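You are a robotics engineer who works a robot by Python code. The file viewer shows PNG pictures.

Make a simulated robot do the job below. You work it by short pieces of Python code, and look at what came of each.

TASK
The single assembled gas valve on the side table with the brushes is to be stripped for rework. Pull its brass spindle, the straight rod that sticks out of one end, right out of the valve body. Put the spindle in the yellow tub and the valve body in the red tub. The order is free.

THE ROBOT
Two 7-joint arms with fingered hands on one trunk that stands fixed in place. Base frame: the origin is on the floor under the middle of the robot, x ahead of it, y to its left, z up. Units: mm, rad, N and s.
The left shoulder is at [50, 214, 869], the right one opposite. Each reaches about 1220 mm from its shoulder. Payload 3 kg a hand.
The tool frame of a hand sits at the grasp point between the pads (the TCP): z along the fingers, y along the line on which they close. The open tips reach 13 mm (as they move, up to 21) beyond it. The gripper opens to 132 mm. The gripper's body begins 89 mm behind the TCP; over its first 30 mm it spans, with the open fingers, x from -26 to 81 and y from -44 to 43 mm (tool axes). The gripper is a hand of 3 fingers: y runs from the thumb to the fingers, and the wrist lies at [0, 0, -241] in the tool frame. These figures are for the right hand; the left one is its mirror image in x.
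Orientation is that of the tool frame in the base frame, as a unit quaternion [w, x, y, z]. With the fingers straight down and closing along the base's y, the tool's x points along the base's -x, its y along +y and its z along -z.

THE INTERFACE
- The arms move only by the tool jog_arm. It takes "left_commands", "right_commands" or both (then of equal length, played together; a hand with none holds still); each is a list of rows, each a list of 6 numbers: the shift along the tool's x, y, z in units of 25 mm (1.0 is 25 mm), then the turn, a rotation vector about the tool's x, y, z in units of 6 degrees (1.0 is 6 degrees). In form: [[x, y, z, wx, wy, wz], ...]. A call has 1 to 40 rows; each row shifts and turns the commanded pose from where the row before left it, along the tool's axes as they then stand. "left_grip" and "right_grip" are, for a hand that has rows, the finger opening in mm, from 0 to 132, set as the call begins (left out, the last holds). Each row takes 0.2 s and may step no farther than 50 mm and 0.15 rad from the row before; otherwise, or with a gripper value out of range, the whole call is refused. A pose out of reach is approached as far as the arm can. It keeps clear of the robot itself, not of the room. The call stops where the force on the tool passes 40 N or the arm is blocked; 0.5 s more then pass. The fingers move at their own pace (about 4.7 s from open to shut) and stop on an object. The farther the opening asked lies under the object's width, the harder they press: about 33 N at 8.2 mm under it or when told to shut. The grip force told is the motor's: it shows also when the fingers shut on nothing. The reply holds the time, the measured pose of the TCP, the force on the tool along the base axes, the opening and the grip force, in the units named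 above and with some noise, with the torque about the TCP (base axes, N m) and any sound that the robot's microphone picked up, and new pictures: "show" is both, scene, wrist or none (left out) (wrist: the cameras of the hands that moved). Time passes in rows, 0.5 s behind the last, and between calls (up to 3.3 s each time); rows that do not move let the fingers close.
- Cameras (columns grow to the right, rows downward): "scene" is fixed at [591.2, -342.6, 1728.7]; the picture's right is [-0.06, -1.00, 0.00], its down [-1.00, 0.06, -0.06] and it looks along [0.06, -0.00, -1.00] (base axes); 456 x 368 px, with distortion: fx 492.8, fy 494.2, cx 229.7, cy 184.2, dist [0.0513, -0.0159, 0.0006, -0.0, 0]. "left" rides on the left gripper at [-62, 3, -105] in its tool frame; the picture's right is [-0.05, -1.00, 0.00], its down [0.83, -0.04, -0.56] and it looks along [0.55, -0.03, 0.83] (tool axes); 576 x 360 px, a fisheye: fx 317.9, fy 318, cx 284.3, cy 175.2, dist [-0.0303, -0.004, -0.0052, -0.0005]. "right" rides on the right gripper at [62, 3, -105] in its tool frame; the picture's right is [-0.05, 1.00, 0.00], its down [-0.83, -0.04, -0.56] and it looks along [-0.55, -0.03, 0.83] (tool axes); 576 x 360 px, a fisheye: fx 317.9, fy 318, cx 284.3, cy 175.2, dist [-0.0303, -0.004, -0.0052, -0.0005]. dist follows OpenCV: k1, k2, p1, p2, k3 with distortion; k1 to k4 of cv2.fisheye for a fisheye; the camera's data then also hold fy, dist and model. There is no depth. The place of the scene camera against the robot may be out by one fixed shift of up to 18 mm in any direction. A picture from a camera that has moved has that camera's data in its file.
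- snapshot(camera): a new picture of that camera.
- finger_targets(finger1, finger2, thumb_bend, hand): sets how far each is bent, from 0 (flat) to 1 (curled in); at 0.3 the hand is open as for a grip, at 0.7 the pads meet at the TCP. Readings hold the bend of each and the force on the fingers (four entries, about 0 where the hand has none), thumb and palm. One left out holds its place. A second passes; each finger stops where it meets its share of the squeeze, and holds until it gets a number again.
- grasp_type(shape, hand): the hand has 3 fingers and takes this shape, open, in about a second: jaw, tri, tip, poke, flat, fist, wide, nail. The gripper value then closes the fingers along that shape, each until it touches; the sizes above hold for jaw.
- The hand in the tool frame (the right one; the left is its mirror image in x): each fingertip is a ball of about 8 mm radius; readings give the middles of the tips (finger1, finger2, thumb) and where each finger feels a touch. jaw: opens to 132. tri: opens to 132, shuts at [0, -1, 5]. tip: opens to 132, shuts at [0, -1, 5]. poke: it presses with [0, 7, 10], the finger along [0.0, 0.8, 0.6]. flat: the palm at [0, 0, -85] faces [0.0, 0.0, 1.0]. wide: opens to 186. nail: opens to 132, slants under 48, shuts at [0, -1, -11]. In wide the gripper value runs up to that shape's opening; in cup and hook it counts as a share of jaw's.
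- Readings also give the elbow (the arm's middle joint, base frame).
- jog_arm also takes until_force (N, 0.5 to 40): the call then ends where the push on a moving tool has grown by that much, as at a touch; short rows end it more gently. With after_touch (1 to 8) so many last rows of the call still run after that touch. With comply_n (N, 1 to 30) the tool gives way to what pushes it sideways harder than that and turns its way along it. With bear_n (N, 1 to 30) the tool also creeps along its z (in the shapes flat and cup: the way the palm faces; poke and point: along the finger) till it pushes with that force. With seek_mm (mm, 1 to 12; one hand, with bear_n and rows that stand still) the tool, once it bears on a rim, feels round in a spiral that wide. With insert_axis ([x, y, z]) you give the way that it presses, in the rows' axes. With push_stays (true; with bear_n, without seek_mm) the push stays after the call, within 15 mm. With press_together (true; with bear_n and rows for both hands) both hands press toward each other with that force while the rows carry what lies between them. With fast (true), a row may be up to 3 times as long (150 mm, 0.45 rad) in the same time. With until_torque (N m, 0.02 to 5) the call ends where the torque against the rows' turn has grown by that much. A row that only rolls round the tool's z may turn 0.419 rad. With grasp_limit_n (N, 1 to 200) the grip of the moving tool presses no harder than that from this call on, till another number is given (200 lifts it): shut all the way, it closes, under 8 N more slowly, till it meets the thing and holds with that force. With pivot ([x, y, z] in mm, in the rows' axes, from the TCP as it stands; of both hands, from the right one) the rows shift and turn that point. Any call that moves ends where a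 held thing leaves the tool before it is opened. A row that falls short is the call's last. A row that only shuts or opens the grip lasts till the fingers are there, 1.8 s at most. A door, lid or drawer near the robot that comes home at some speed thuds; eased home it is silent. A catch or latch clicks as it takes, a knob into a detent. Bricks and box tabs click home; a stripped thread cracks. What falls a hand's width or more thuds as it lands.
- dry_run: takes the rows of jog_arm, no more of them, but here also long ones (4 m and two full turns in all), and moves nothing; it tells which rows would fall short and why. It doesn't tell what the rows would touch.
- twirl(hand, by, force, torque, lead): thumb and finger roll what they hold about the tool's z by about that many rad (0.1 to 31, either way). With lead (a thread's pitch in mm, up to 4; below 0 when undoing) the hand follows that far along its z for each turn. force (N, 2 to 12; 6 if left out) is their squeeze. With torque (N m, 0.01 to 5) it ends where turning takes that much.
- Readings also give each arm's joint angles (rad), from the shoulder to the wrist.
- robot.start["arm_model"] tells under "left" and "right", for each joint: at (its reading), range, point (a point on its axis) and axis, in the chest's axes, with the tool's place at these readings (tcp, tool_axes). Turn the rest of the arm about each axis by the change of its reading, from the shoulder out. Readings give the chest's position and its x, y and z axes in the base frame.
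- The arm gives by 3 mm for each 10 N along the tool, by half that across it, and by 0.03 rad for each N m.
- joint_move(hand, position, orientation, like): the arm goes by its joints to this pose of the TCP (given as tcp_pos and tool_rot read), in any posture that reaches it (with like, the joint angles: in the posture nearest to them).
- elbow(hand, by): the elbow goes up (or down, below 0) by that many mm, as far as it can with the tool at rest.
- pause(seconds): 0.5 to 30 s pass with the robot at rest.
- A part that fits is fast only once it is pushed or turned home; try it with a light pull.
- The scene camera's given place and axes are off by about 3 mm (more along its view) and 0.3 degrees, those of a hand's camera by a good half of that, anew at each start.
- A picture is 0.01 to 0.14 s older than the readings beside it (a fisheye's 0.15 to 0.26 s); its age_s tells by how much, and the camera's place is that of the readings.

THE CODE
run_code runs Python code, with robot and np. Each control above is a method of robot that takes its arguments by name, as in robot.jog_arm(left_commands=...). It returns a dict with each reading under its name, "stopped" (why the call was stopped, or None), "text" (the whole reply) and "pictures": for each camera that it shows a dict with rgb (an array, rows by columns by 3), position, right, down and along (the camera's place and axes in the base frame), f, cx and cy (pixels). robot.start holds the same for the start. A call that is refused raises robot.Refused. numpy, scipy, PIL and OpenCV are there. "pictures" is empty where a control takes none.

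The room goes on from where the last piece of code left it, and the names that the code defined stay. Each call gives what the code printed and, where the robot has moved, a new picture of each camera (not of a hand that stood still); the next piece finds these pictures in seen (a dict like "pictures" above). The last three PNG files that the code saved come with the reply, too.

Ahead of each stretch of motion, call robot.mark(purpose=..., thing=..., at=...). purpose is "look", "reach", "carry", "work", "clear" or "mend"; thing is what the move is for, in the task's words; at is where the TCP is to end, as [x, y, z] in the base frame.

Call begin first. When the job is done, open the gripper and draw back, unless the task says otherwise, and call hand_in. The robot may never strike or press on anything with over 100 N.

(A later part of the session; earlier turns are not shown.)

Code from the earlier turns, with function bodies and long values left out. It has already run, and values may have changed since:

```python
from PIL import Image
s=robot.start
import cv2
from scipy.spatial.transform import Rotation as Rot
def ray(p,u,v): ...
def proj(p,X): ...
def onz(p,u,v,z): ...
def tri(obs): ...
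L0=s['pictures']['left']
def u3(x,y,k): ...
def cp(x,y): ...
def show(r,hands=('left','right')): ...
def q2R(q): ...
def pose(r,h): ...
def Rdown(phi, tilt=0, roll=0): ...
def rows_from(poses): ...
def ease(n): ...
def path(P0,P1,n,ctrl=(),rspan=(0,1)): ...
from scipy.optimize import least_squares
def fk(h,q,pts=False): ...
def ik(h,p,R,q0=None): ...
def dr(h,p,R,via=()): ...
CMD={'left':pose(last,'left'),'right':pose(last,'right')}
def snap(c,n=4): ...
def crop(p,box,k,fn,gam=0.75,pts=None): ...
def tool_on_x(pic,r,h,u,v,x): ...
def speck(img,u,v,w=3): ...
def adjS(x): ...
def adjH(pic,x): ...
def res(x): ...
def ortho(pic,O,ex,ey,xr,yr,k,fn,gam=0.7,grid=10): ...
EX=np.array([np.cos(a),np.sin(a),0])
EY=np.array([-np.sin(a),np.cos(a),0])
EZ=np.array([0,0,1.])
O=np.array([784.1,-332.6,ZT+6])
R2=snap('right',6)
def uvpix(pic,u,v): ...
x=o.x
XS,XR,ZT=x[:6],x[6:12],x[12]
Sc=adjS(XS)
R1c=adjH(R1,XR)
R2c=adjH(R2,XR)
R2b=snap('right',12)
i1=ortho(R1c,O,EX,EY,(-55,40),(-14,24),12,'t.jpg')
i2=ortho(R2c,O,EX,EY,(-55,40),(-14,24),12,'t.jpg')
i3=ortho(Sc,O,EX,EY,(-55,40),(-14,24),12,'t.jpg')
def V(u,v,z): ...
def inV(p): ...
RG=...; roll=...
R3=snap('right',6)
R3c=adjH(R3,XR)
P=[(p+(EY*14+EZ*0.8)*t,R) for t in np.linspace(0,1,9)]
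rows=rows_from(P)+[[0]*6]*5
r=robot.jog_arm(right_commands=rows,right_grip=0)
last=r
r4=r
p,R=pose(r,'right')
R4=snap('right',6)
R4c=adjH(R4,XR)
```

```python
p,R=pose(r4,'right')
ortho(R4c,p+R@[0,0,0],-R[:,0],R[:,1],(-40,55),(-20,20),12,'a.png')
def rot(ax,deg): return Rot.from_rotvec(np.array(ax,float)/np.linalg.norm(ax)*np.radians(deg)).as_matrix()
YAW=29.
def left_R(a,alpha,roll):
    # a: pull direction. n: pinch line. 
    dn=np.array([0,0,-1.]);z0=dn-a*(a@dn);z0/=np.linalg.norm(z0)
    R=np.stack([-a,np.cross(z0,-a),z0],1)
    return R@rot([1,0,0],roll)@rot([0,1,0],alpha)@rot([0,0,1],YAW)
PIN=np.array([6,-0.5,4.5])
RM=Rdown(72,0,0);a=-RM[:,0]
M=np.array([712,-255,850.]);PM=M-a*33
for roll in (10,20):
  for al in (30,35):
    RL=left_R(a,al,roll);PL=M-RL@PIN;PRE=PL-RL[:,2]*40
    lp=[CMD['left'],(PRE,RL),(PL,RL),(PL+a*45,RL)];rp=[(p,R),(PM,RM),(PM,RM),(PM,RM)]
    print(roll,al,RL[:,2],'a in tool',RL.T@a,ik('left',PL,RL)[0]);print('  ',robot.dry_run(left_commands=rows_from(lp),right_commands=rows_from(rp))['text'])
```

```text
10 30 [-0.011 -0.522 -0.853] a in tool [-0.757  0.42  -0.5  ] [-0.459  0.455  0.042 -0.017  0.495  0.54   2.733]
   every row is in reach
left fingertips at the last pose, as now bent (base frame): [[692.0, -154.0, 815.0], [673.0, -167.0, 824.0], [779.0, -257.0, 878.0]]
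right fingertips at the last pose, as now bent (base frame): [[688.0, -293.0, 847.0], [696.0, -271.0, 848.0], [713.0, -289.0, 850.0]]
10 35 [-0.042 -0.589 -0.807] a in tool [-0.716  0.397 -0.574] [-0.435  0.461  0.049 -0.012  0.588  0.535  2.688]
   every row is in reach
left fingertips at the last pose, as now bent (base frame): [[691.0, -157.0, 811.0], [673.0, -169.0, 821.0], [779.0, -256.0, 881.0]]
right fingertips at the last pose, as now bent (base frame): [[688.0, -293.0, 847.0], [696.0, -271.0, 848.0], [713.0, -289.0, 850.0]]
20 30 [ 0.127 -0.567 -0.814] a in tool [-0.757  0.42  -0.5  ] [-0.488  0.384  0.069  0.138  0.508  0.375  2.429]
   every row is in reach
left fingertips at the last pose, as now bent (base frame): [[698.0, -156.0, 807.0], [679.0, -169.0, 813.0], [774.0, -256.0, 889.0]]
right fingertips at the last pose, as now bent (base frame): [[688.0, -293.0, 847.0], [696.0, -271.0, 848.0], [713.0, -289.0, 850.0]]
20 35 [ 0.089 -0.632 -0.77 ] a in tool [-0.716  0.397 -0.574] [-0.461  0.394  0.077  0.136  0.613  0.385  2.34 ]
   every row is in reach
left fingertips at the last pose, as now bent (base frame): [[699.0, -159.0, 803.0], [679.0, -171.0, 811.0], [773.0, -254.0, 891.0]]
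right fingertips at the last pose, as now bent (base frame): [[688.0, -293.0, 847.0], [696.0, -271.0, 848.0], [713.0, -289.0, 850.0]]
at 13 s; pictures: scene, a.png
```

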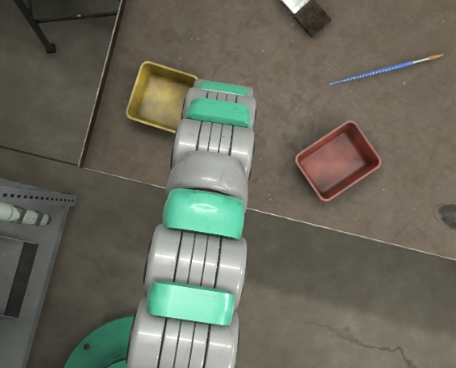

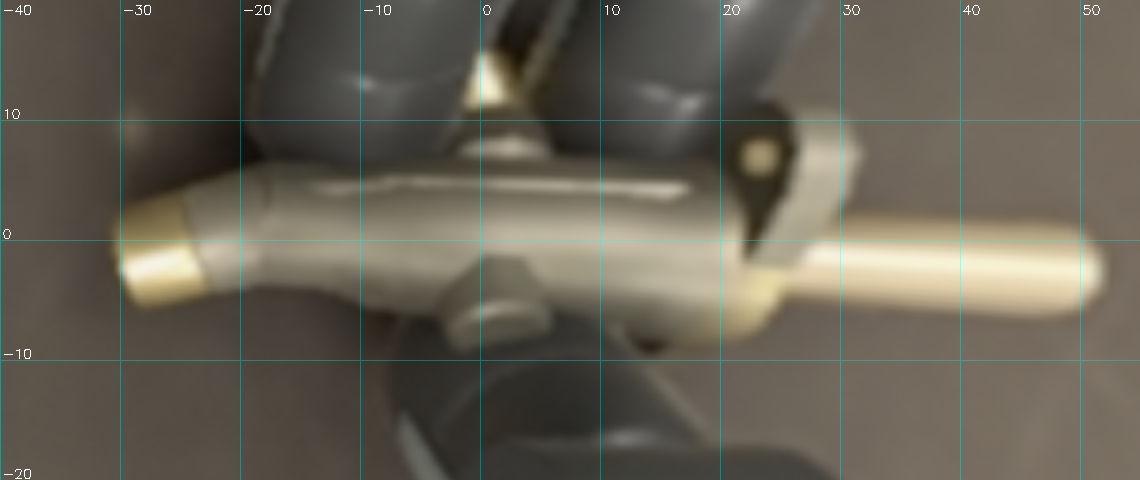

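```python
aT=np.array([-1,-0.05,-0.08]);aT/=np.linalg.norm(aT)
RM=Rdown(74,0,0);a=RM@aT
PM=M-RM@np.array([-35,-2,-3.2])
RL=left_R(a,32,18);PL=M-RL@PIN;PRE=PL-RL[:,2]*35+a*5
n=21;p,R=pose(last,'right')
rp=path((p,R),(PM,RM),n,ctrl=[p+[-2,-4,50],p+[-10,0,75]],rspan=(0.22,1))
lp=path(CMD['left'],(PRE,RL),n,ctrl=[PRE-RL[:,2]*70+a*30])
rr,lr=rows_from(rp),rows_from(lp)
print(np.max(np.linalg.norm(np.array(rr)[:,3:],axis=1))*6,np.max(np.linalg.norm(np.array(lr)[:,3:],axis=1))*6)
d=robot.dry_run(left_commands=lr,right_commands=rr)['text'];print(d)
assert d.startswith('every')
robot.mark(purpose='carry',thing='gas valve',at=[float(v) for v in PM])
r=robot.jog_arm(left_commands=lr,right_commands=rr,left_grip=32);last=r;r5=r
CMD['left']=(PRE,RL);CMD['right']=(PM,RM)
show(r);print(PRE,PM)
R5=snap('right',6);R5['tp']=pose(r,'right');R5c=adjH(R5,XR)
L5=snap('left',6);L5['tp']=pose(r,'left')
c5=crop(R5,(170,40,410,330),4,'a.png',0.55)
cl5=crop(L5,(170,60,410,260),5,'b.png',0.55)
```

```text
8.1634270048995 4.913727874381403
every row is in reach
left fingertips at the last pose, as now bent (base frame): [[683.0, -173.0, 841.0], [664.0, -186.0, 846.0], [758.0, -279.0, 916.0]]
right fingertips at the last pose, as now bent (base frame): [[687.0, -295.0, 843.0], [695.0, -273.0, 844.0], [712.0, -290.0, 846.0]]
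t 17.8 stopped None
  left tcp_pos [715.6, -225.7, 881.3]
  left tool_rot [-0.036, -0.299, 0.914, -0.274]
  left contact_force [0.2, -0.3, -0.4]
  left moment [0.02, -0.01, 0.05]
  left opening 32.7
  left finger_force 0.1
  left shape tip
  left bend [0.6, 0.6, 0.6]
  left finger forces [0.0, 0.1, 0.0, 0.0, 0.1, 0.0]
  left fingertips [[-12.2, 24.6, 4.1], [11.6, 23.6, 5.7], [-0.2, -24.5, 3.8]]
  left joint angles [-0.531, 0.325, 0.099, 0.237, 0.449, 0.319, 2.339]
  left elbow [486.5, 25.6, 1236.3]
  right tcp_pos [700.7, -286.9, 849.0]
  right tool_rot [-0.001, -0.6, 0.8, 0.004]
  right contact_force [0.6, 0.2, -0.6]
  right moment [-0.01, 0.02, 0.03]
  right opening 11.0
  right finger_force 23.4
  right shape jaw
  right bend [0.69, 0.69, 0.66]
  right finger forces [10.3, 9.5, 0.1, 0.0, 19.7, 0.0]
  right fingertips [[12.3, 11.4, 4.8], [-10.8, 9.6, 3.7], [-0.1, -13.5, 2.9]]
  right joint angles [0.023, 0.279, 0.077, 0.29, -0.108, 0.382, -2.95]
  right elbow [495.4, -270.7, 1275.2]
  * right_touch [[10.9, 5.9, 2.7], [-11.0, 5.5, 1.8], [0.3, -7.6, 1.1]]
  * left joints allow a turn about the tool's z of [5.236, -0.524]
  * right joints allow a turn about the tool's z of [5.934, 0.0]
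[ 714.368 -226.101  882.197] [ 700.43  -288.093  846.8  ]
at 18 s; pictures: scene, right, left, a.png, b.png
```

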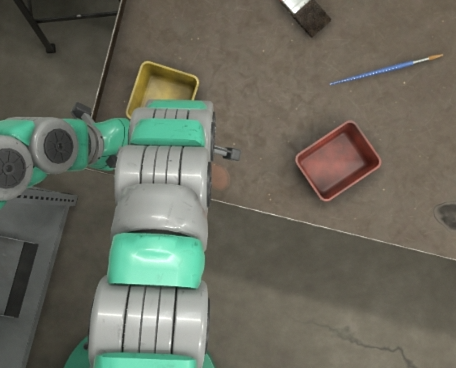

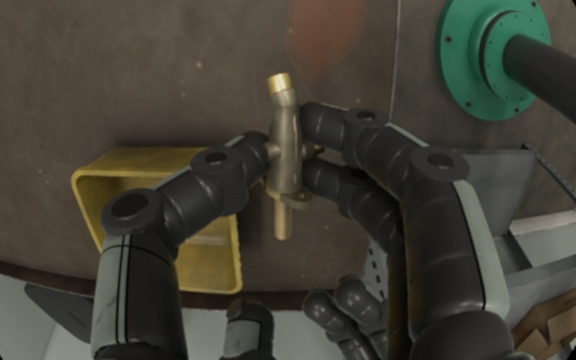

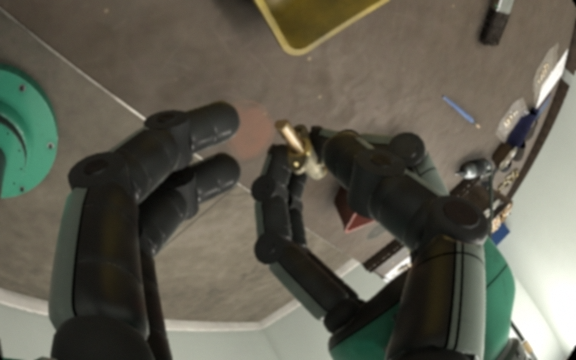

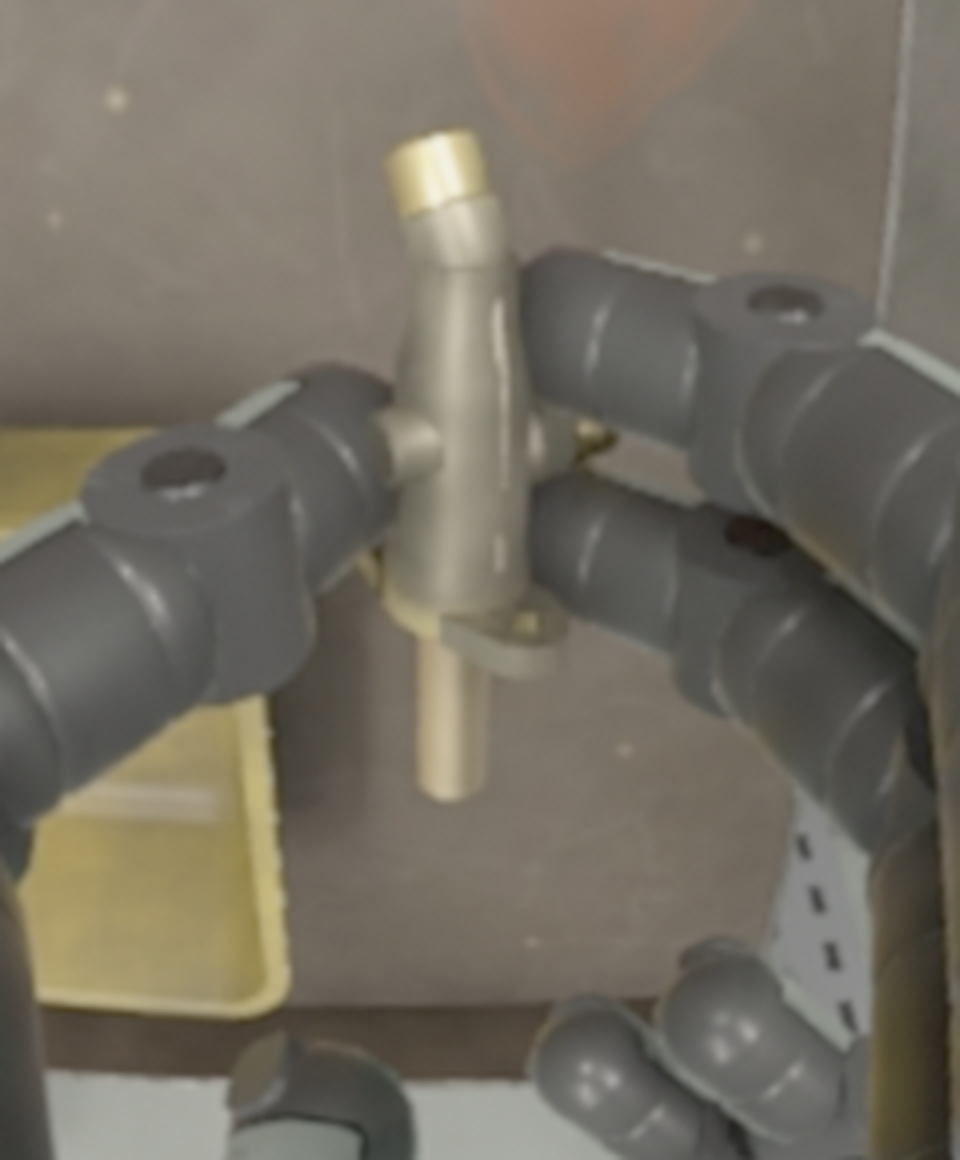

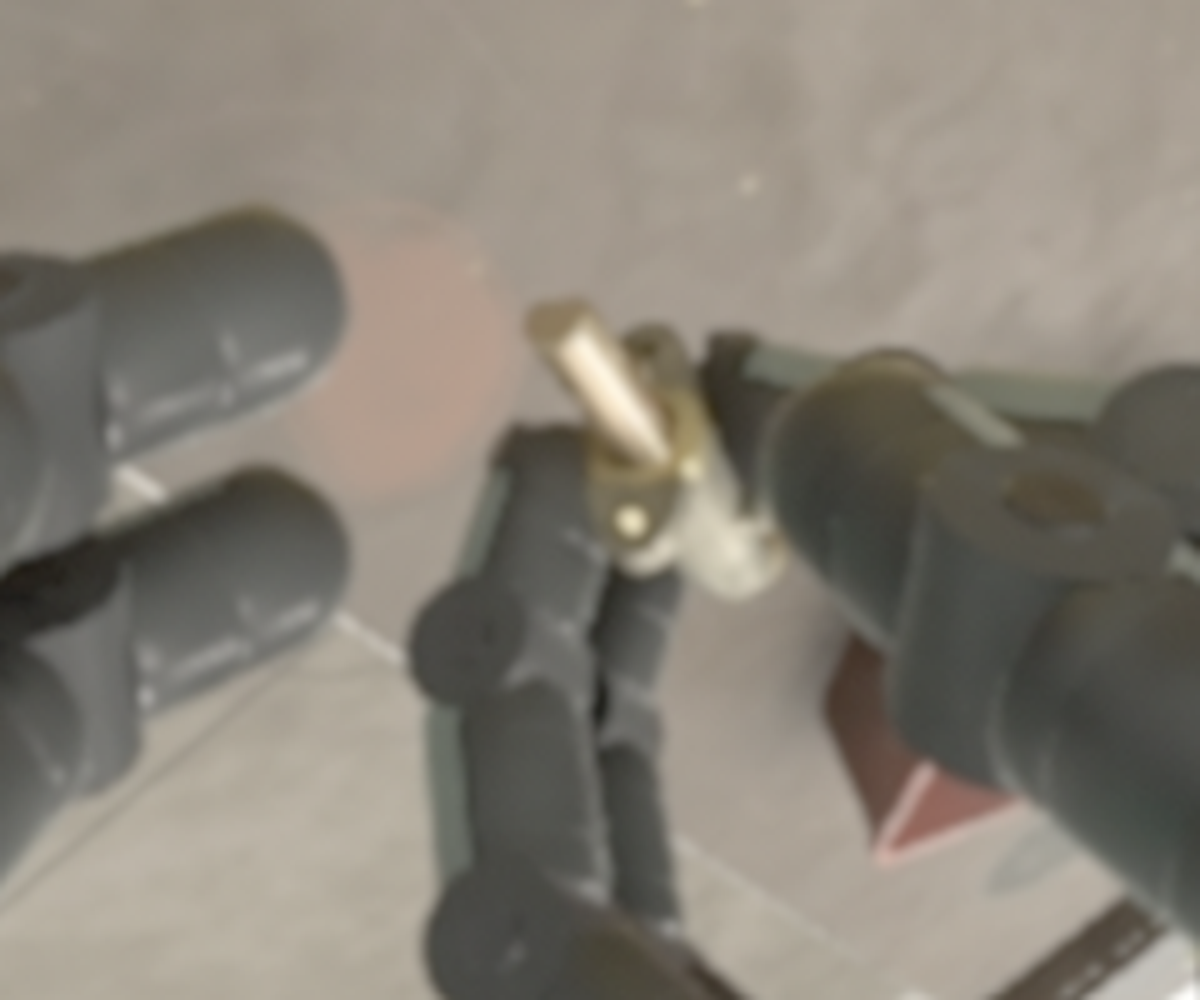

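```python
L0['tp']=pose(s,'left')
ltips=[cl5(249,303),cl5(259,556),cl5(881,462)]
pl,Rl=pose(r5,'left');pr,Rr=pose(r5,'right')
LT=np.array(r5['left_fingertips'])@Rl.T+pl
spk=[np.r_[x[13:].reshape(-1,2)[i],ZT] for i in (0,)]
print(proj(L5,spk),cl5(749,183),proj(R5c,spk),c5(117,98))
print('left tips in L5',proj(L5,LT)-ltips)
print('left tips in R5',proj(R5c,LT)-[c5(590,1060),c5(725,1012),c5(325,1115)])
def resL(y):
    Lc=adjH(L5,y[:6]);o=[y[:3]/1.8,y[3:6]/0.003,((proj(Lc,LT)-ltips)/1.5).ravel(),((proj(Lc,spk)[0]-cl5(749,183))/2)]
    o+=[proj(Lc,y[6:9])[0]-cl5(556,320),proj(R5c,y[6:9])[0]-c5(451,781)]
    return np.concatenate(o)
o2=least_squares(resL,np.r_[np.zeros(6),M]);print(o2.x,o2.fun);XL=o2.x[:6];L5c=adjH(L5,XL);TIP=o2.x[6:9]
print('tip in right',Rr.T@(TIP-pr),'in left',Rl.T@(TIP-pl))
def plane(pic,a_,b_):
    o,d1=ray(pic,*a_);_,d2=ray(pic,*b_);n=np.cross(d1,d2);return n/np.linalg.norm(n)
n1=plane(R5c,c5(451,781),c5(465,380));n2=plane(L5c,cl5(556,320),cl5(643,446))
ax=np.cross(n1,n2);print(np.linalg.norm(ax));ax/=np.linalg.norm(ax);ax*=np.sign(ax@a);print('axis in right',Rr.T@ax)
cl6=crop(L5,(262,108,338,188),13,'b.png',0.6)
c6=crop(R5,(245,130,330,250),9,'a.png',0.55)
```

```text
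[[321.028 100.86 ]] (319.4, 96.2) [[207.11  -11.547]] (198.875, 64.125)
left tips in L5 [[-4.905  0.315]
 [-0.6    0.129]
 [-6.304  1.844]]
left tips in R5 [[ 0.794 -4.282]
 [-1.457 -8.112]
 [ 3.257 -4.671]]
[   0.749    1.507    0.922    0.002    0.001    0.     716.623 -246.234  851.16 ] [ 0.416  0.837  0.512  0.523  0.402  0.104 -1.317 -0.504  1.413 -0.242 -1.57   0.735  1.508  1.959  0.626 -0.506  0.765 -0.01 ]
tip in right [-43.504  -3.883  -2.05 ] in left [ 3.054  0.065 36.356]
0.0850602377562471
axis in right [-0.981 -0.083 -0.177]
at 18 s; pictures: b.png, a.png
```

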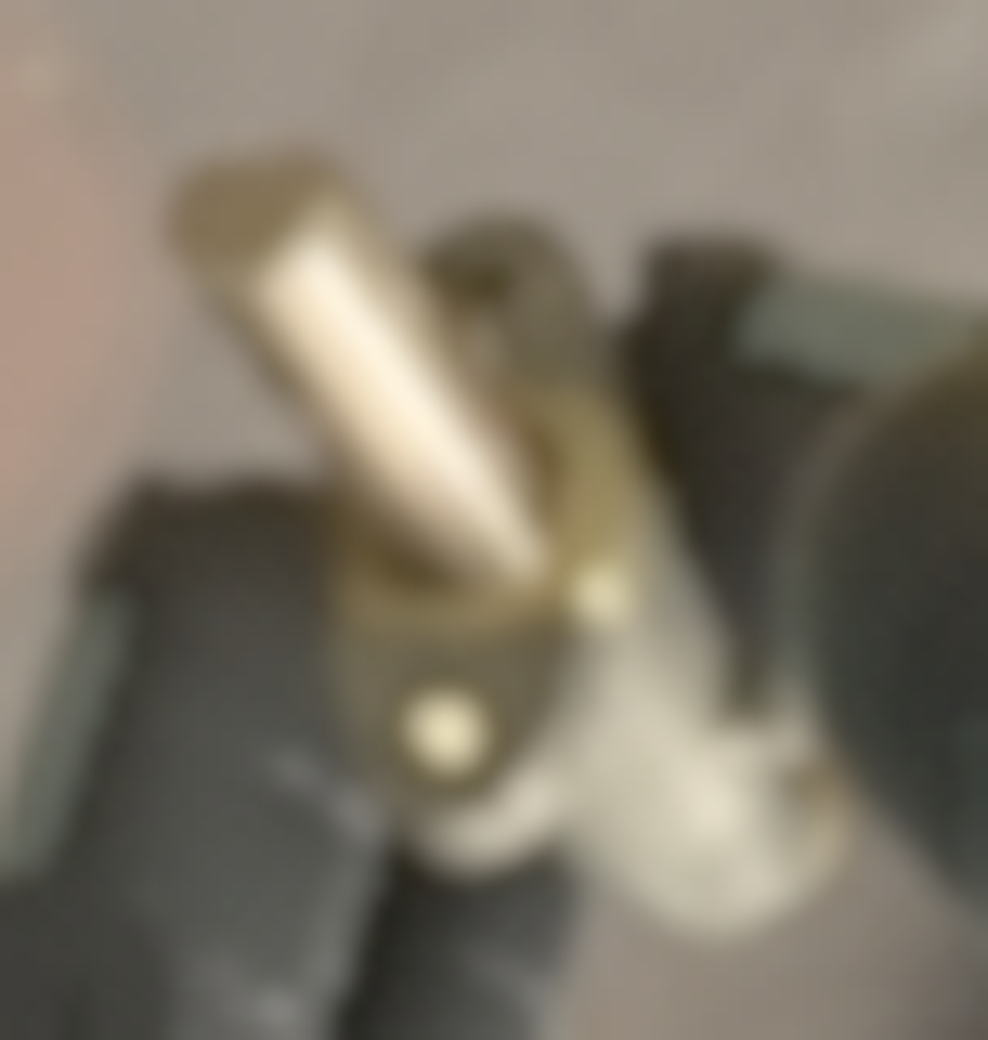

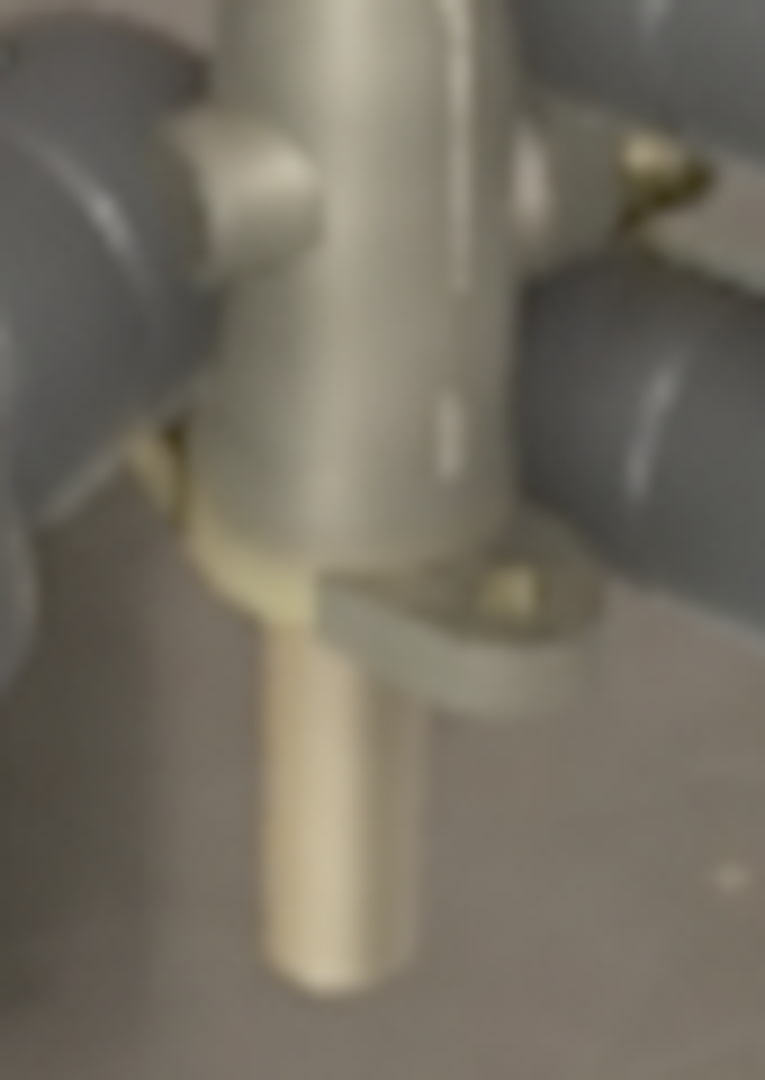

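```python
for nm,a_,b_ in [('tip',cl6(255,205),c6(340,935)),('base',cl6(480,505),c6(352,535)),('hole',cl6(445,732),c6(500,667)),('noz',cl6(815,810),c5(432,143))]:
    X,e=tri([(L5c,*a_),(R5c,*b_)]);print(nm,Rr.T@(X-pr),e)
def overlay(pic,box,k,fn,balls=(),cyl=(),gam=0.55):
    f=crop(pic,box,k,fn,gam);im=np.array(Image.open(fn))
    def draw(P,col):
        uv=((proj(pic,P)-box[:2]+.5)*k-.5).round().astype(np.int32);cv2.polylines(im,[uv],True,col,1)
    th=np.linspace(0,2*np.pi,40)[:,None]
    def circ(c,n,rad):
        e1=np.cross(n,[.3,.5,.8]);e1/=np.linalg.norm(e1);e2=np.cross(n,e1);e2/=np.linalg.norm(e2);return c+rad*(np.cos(th)*e1+np.sin(th)*e2)
    for c,rad in balls: draw(circ(c,c-pic['position'],rad),(255,0,0))
    for c,n,rad in cyl: draw(circ(c,n,rad),(0,255,255))
    Image.fromarray(im).save(fn);return f
BASE=tri([(L5c,*cl6(480,505)),(R5c,*c6(352,535))])[0];TIP=tri([(L5c,*cl6(255,205)),(R5c,*c6(340,935))])[0]
ax=(TIP-BASE)/np.linalg.norm(TIP-BASE);print(np.linalg.norm(TIP-BASE),Rr.T@ax)
cy=[(TIP,ax,4),(BASE,ax,7.3),(BASE-ax*22,ax,6.5),(BASE-ax*36,ax,4.8)]
c7=overlay(R5c,(205,60,405,350),5,'a.png',list(zip(LT,(7.8,7.8,8.6))),cy)
overlay(L5c,(190,90,380,200),6,'b.png',list(zip(LT,(7.8,7.8,8.6))),cy);
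```

```text
tip [-43.02   -3.959  -1.584] [0.3, 0.3]
base [-18.399  -2.19   -0.605] [0.1, 0.1]
hole [-19.67    4.429  -9.212] [0.4, 0.4]
noz [28.078 -2.874  4.989] [0.8, 0.8]
24.70443090898033 [-0.997 -0.072 -0.04 ]
at 18 s; pictures: a.png, b.png
```

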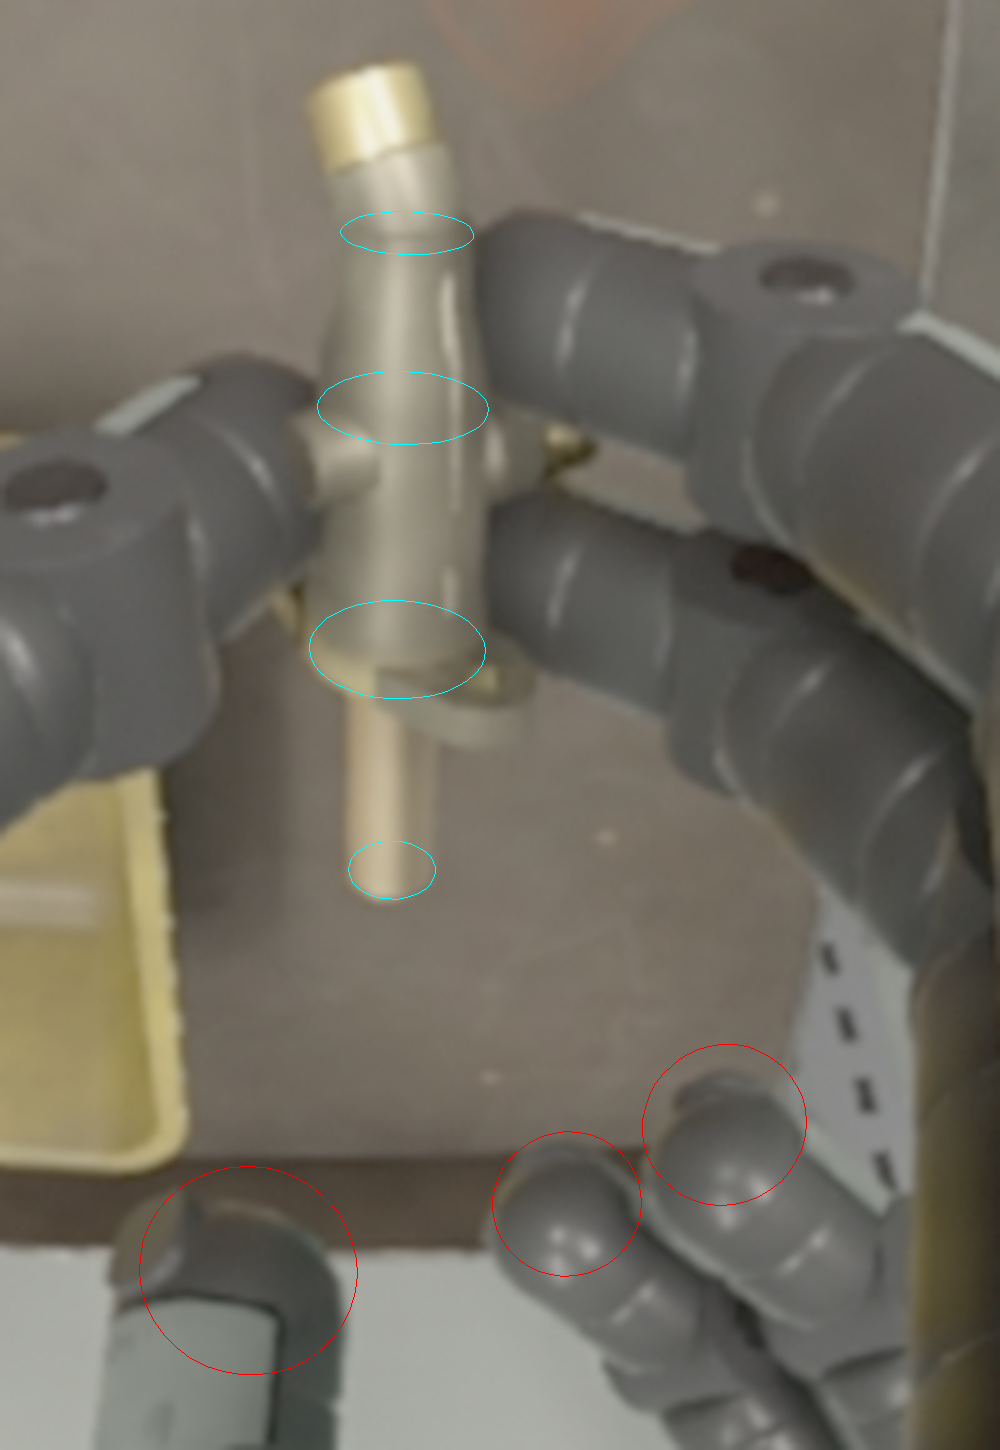

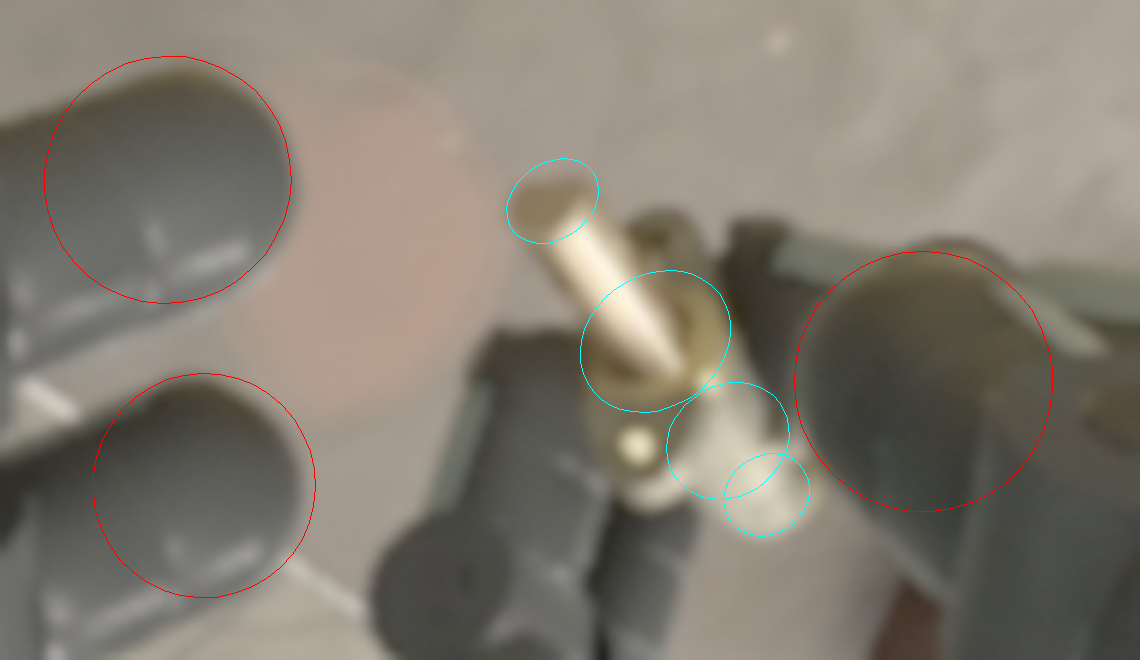

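```python
a=Rr@np.array([-0.997,-0.072,-0.05]);a/=np.linalg.norm(a)
PIN=np.array([5.8,-0.3,4.6])
G=TIP-a*12
RL=left_R(a,35,18);PL=G-RL@PIN
lr=rows_from(path(pose(last,'left'),(PL,RL),7))
print(robot.dry_run(left_commands=lr)['text'])
robot.mark(purpose='reach',thing='brass spindle',at=[float(v) for v in PL])
r=robot.jog_arm(left_commands=lr,left_grip=22);last=r;r6=r;CMD['left']=(PL,RL)
show(r);print(PL)
def both(r):
    Rp=snap('right',5);Rp['tp']=pose(r,'right');Lp=snap('left',5);Lp['tp']=pose(r,'left')
    return adjH(Rp,XR),adjH(Lp,XL)
R6c,L6c=both(r)
pl,Rl=pose(r,'left');LT=np.array(r['left_fingertips'])@Rl.T+pl
ca=overlay(R6c,(205,130,385,310),6,'a.png',list(zip(LT,(7.8,7.8,8.6))),cy)
cb=overlay(L6c,(190,90,380,220),6,'b.png',list(zip(LT,(7.8,7.8,8.6))),cy);
```

```text
every row is in reach
left fingertips at the last pose, as now bent (base frame): [[713.0, -235.0, 834.0], [693.0, -246.0, 841.0], [730.0, -272.0, 863.0]]
t 19.6 stopped None
  left tcp_pos [715.4, -252.5, 853.6]
  left tool_rot [-0.065, -0.282, 0.908, -0.304]
  left contact_force [-0.6, -0.3, -0.2]
  left moment [0.02, 0.01, -0.02]
  left opening 22.8
  left finger_force 0.0
  left shape tip
  left bend [0.63, 0.63, 0.63]
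  left finger forces [0.1, 0.0, 0.1, 0.0, 0.0, 0.0]
  left fingertips [[-12.8, 19.1, 5.1], [11.8, 19.5, 4.9], [0.4, -20.3, 3.7]]
  left joint angles [-0.583, 0.354, 0.141, 0.222, 0.538, 0.325, 2.231]
  left elbow [504.5, 17.7, 1204.5]
  right tcp_pos [700.8, -286.9, 848.8]
  right tool_rot [0.003, -0.599, 0.801, 0.001]
  right contact_force [0.4, -0.3, 0.1]
  right moment [-0.01, 0.0, 0.02]
  right opening 10.9
  right finger_force 22.8
  right shape jaw
  right bend [0.69, 0.69, 0.66]
  right finger forces [10.7, 9.4, 0.0, 0.1, 20.0, 0.1]
  right fingertips [[12.1, 12.2, 3.9], [-10.8, 9.6, 3.7], [-0.1, -13.5, 2.9]]
  right joint angles [0.024, 0.278, 0.077, 0.293, -0.11, 0.377, -2.95]
  right elbow [494.3, -273.3, 1273.8]
  * right_touch [[11.3, 6.4, 1.9], [-10.9, 4.8, 2.1], [-0.2, -7.5, 0.2]]
  * left joints allow a turn about the tool's z of [5.236, -0.698]
[ 716.805 -252.316  851.946]
at 20 s; pictures: scene, left, a.png, b.png
```

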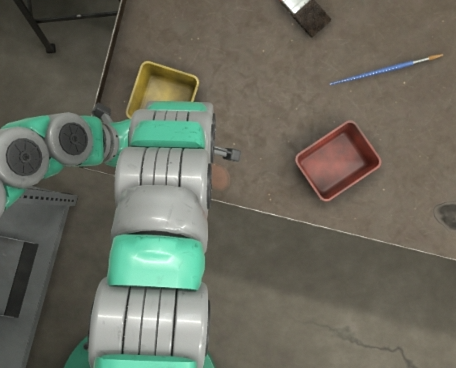

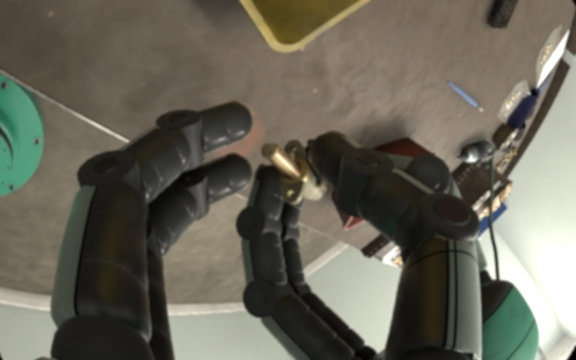

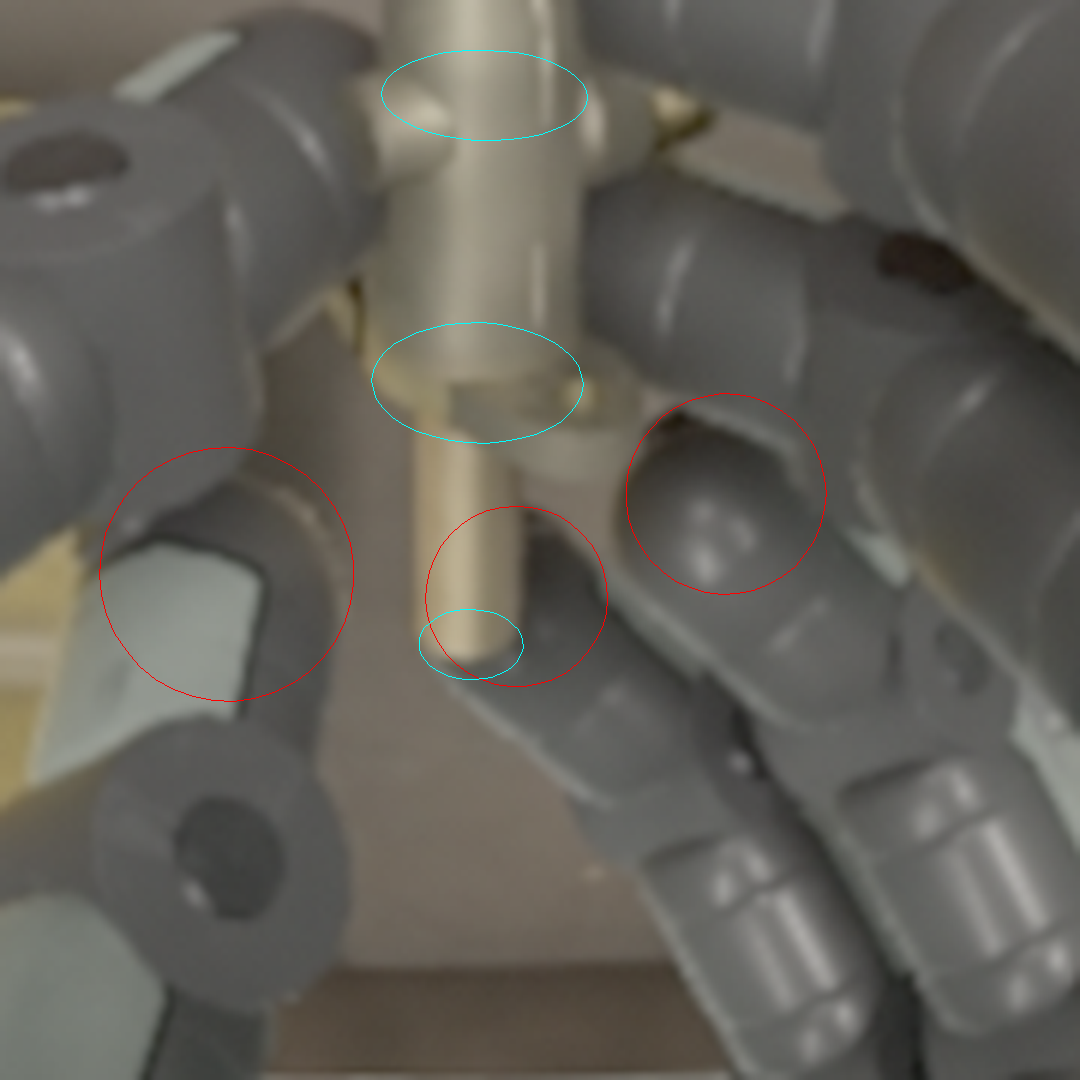

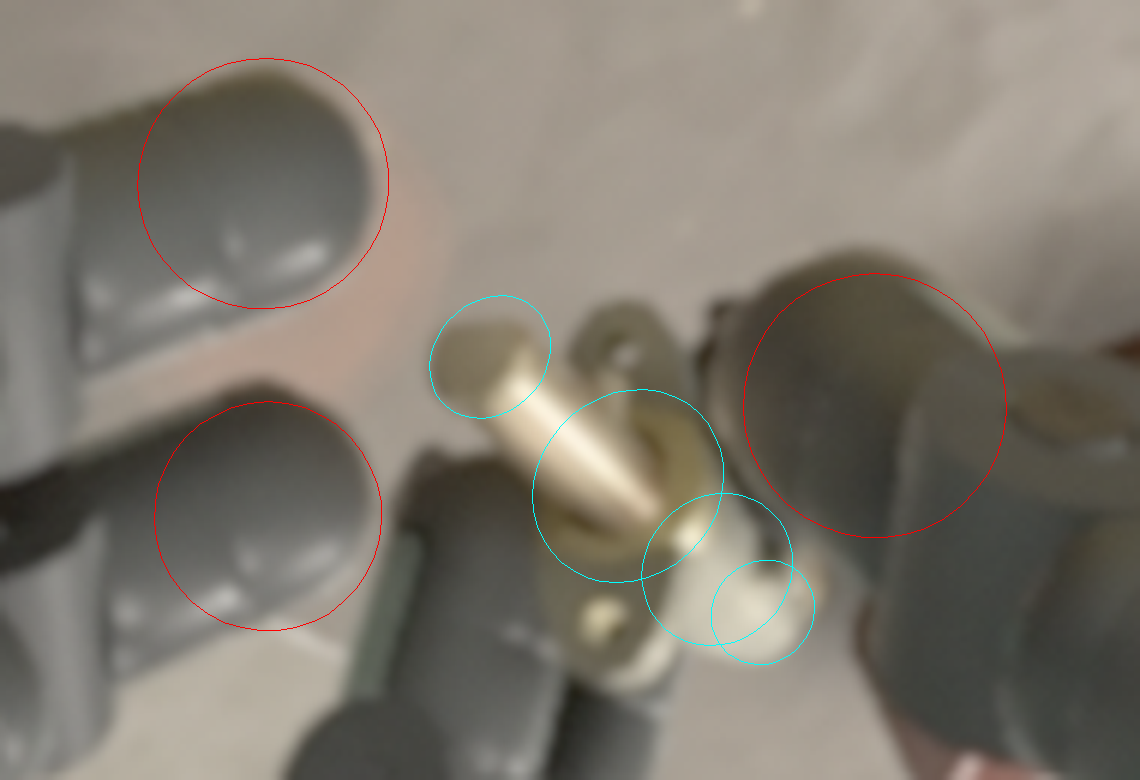

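```python
Q={}
for nm,a_,b_ in [('f2',cb(258,499),ca(713,520)),('th',cb(855,387),ca(217,597)),('tip',cb(488,368),ca(468,632)),('base',cb(625,478),ca(473,365))]:
    X,e=tri([(L6c,*a_),(R6c,*b_)]);Q[nm]=X;print(nm,Rl.T@(X-pl),e)
ax6=Q['tip']-Q['base'];print(np.linalg.norm(ax6));ax6/=np.linalg.norm(ax6);print(Rr.T@ax6,Rl.T@ax6,Rl.T@a)
mid=(Q['f2']+Q['th'])/2;print('want shift (left tool)',Rl.T@(Q['tip']-ax6*11-mid),'from tip',(Q['tip']-mid)@ax6)
print('by readings',Rl.T@(Q['tip']-ax6*11-(LT[1]+LT[2])/2))
ims=[]
for pic in (R4,R5,R6c):
    crop(pic,(250,60,330,250),5,'t.jpg',0.55);ims.append(np.array(Image.open('t.jpg')))
Image.fromarray(np.hstack(ims)).save('c.png')
```

```text
f2 [ 9.557 19.891  3.563] [0.0, 0.0]
th [ -1.791 -19.133   2.784] [0.6, 0.6]
tip [-3.669  4.408 -0.38 ] [0.4, 0.4]
base [13.352 -5.254 14.064] [0.1, 0.1]
24.325236756378604
[-0.996 -0.055 -0.069] [-0.7    0.397 -0.594] [-0.717  0.395 -0.574]
want shift (left tool) [ 0.145 -0.34   2.978] from tip 8.995327837364504
by readings [-2.072  0.439  1.852]
at 20 s; pictures: c.png
```

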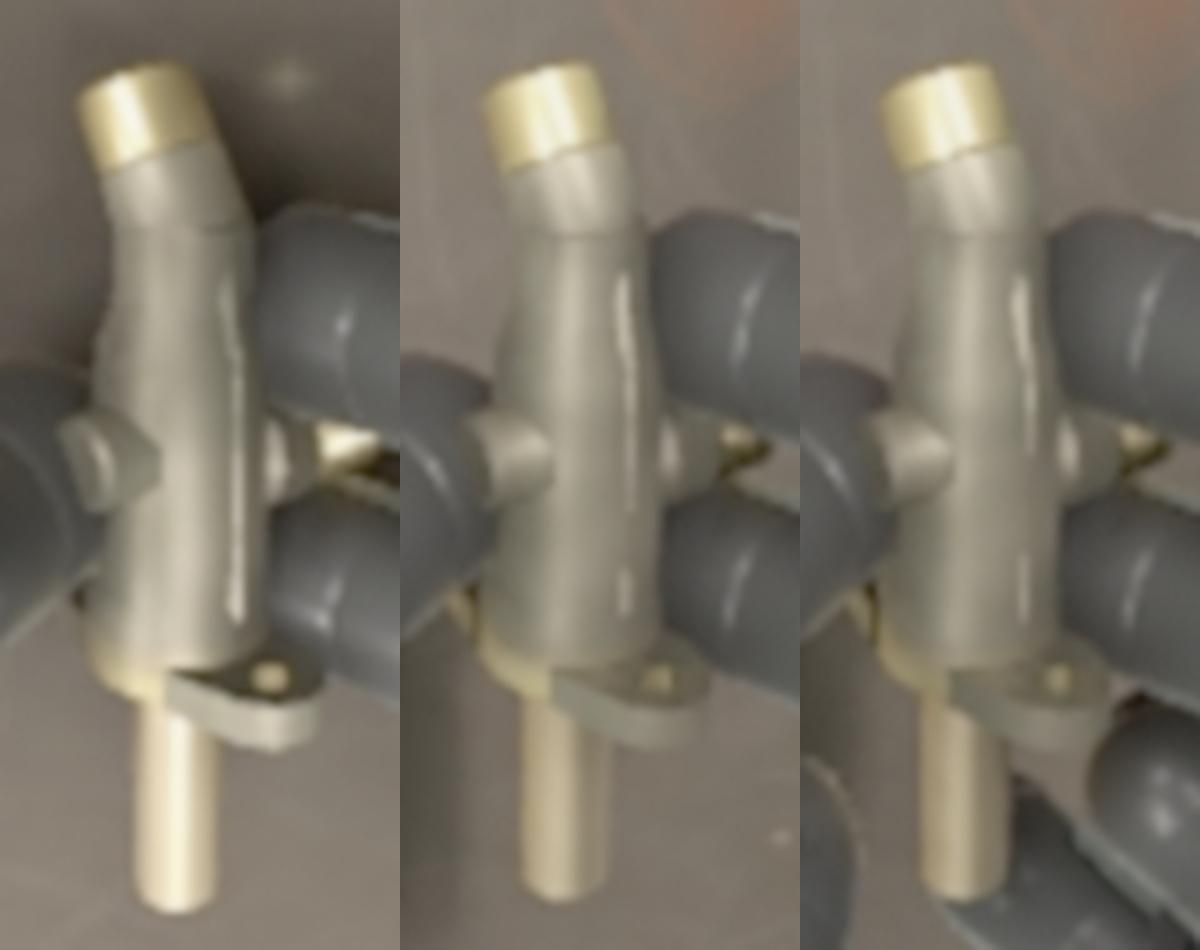

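```python
r=robot.jog_arm(left_commands=[[-0.3/25,-0.2/25,2.9/25,0,0,0]]+[[0]*6]*7,left_grip=0);last=r;r7=r
show(r)
R7c,L7c=both(r)
pl,Rl=pose(r,'left');LT=np.array(r['left_fingertips'])@Rl.T+pl
ca=overlay(R7c,(205,110,385,290),6,'a.png')
cb=overlay(L7c,(190,90,380,220),6,'b.png');
```

```text
t 21.6 stopped None
  left tcp_pos [716.8, -255.0, 851.5]
  left tool_rot [-0.064, -0.282, 0.908, -0.304]
  left contact_force [0.9, 1.4, 0.4]
  left moment [0.04, 0.0, 0.03]
  left opening 0.1
  left finger_force 21.3
  left shape tip
  left bend [0.74, 0.73, 0.75]
  left finger forces [0.0, 0.1, 0.1, 0.0, 0.1, 0.0]
  left fingertips [[-11.4, -1.1, 1.0], [11.9, 2.2, 1.7], [-0.3, 2.5, -0.9]]
  left joint angles [-0.585, 0.356, 0.14, 0.218, 0.539, 0.325, 2.232]
  left elbow [507.0, 19.0, 1200.2]
  right tcp_pos [700.5, -286.8, 848.6]
  right tool_rot [0.003, -0.6, 0.8, 0.001]
  right contact_force [-0.9, -1.4, 0.4]
  right moment [0.0, 0.04, 0.04]
  right opening 5.0
  right finger_force 29.9
  right shape jaw
  right bend [0.74, 0.74, 0.71]
  right finger forces [0.1, 0.4, 0.0, 0.0, 0.0, 0.1]
  right fingertips [[12.5, 0.1, 1.2], [-11.6, 2.3, 0.9], [0.2, -1.6, -1.2]]
  right joint angles [0.024, 0.278, 0.077, 0.295, -0.11, 0.375, -2.95]
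  right elbow [494.3, -273.3, 1273.8]
  * left_mean force [0.5, 0.04, -0.14]
  * right_mean force [-0.36, -0.01, -0.31]
  * right_touch [None, [-14.3, 16.1, -19.0], None]
  * left joints allow a turn about the tool's z of [5.236, -0.698]
at 22 s; pictures: scene, right, left, a.png, b.png
```

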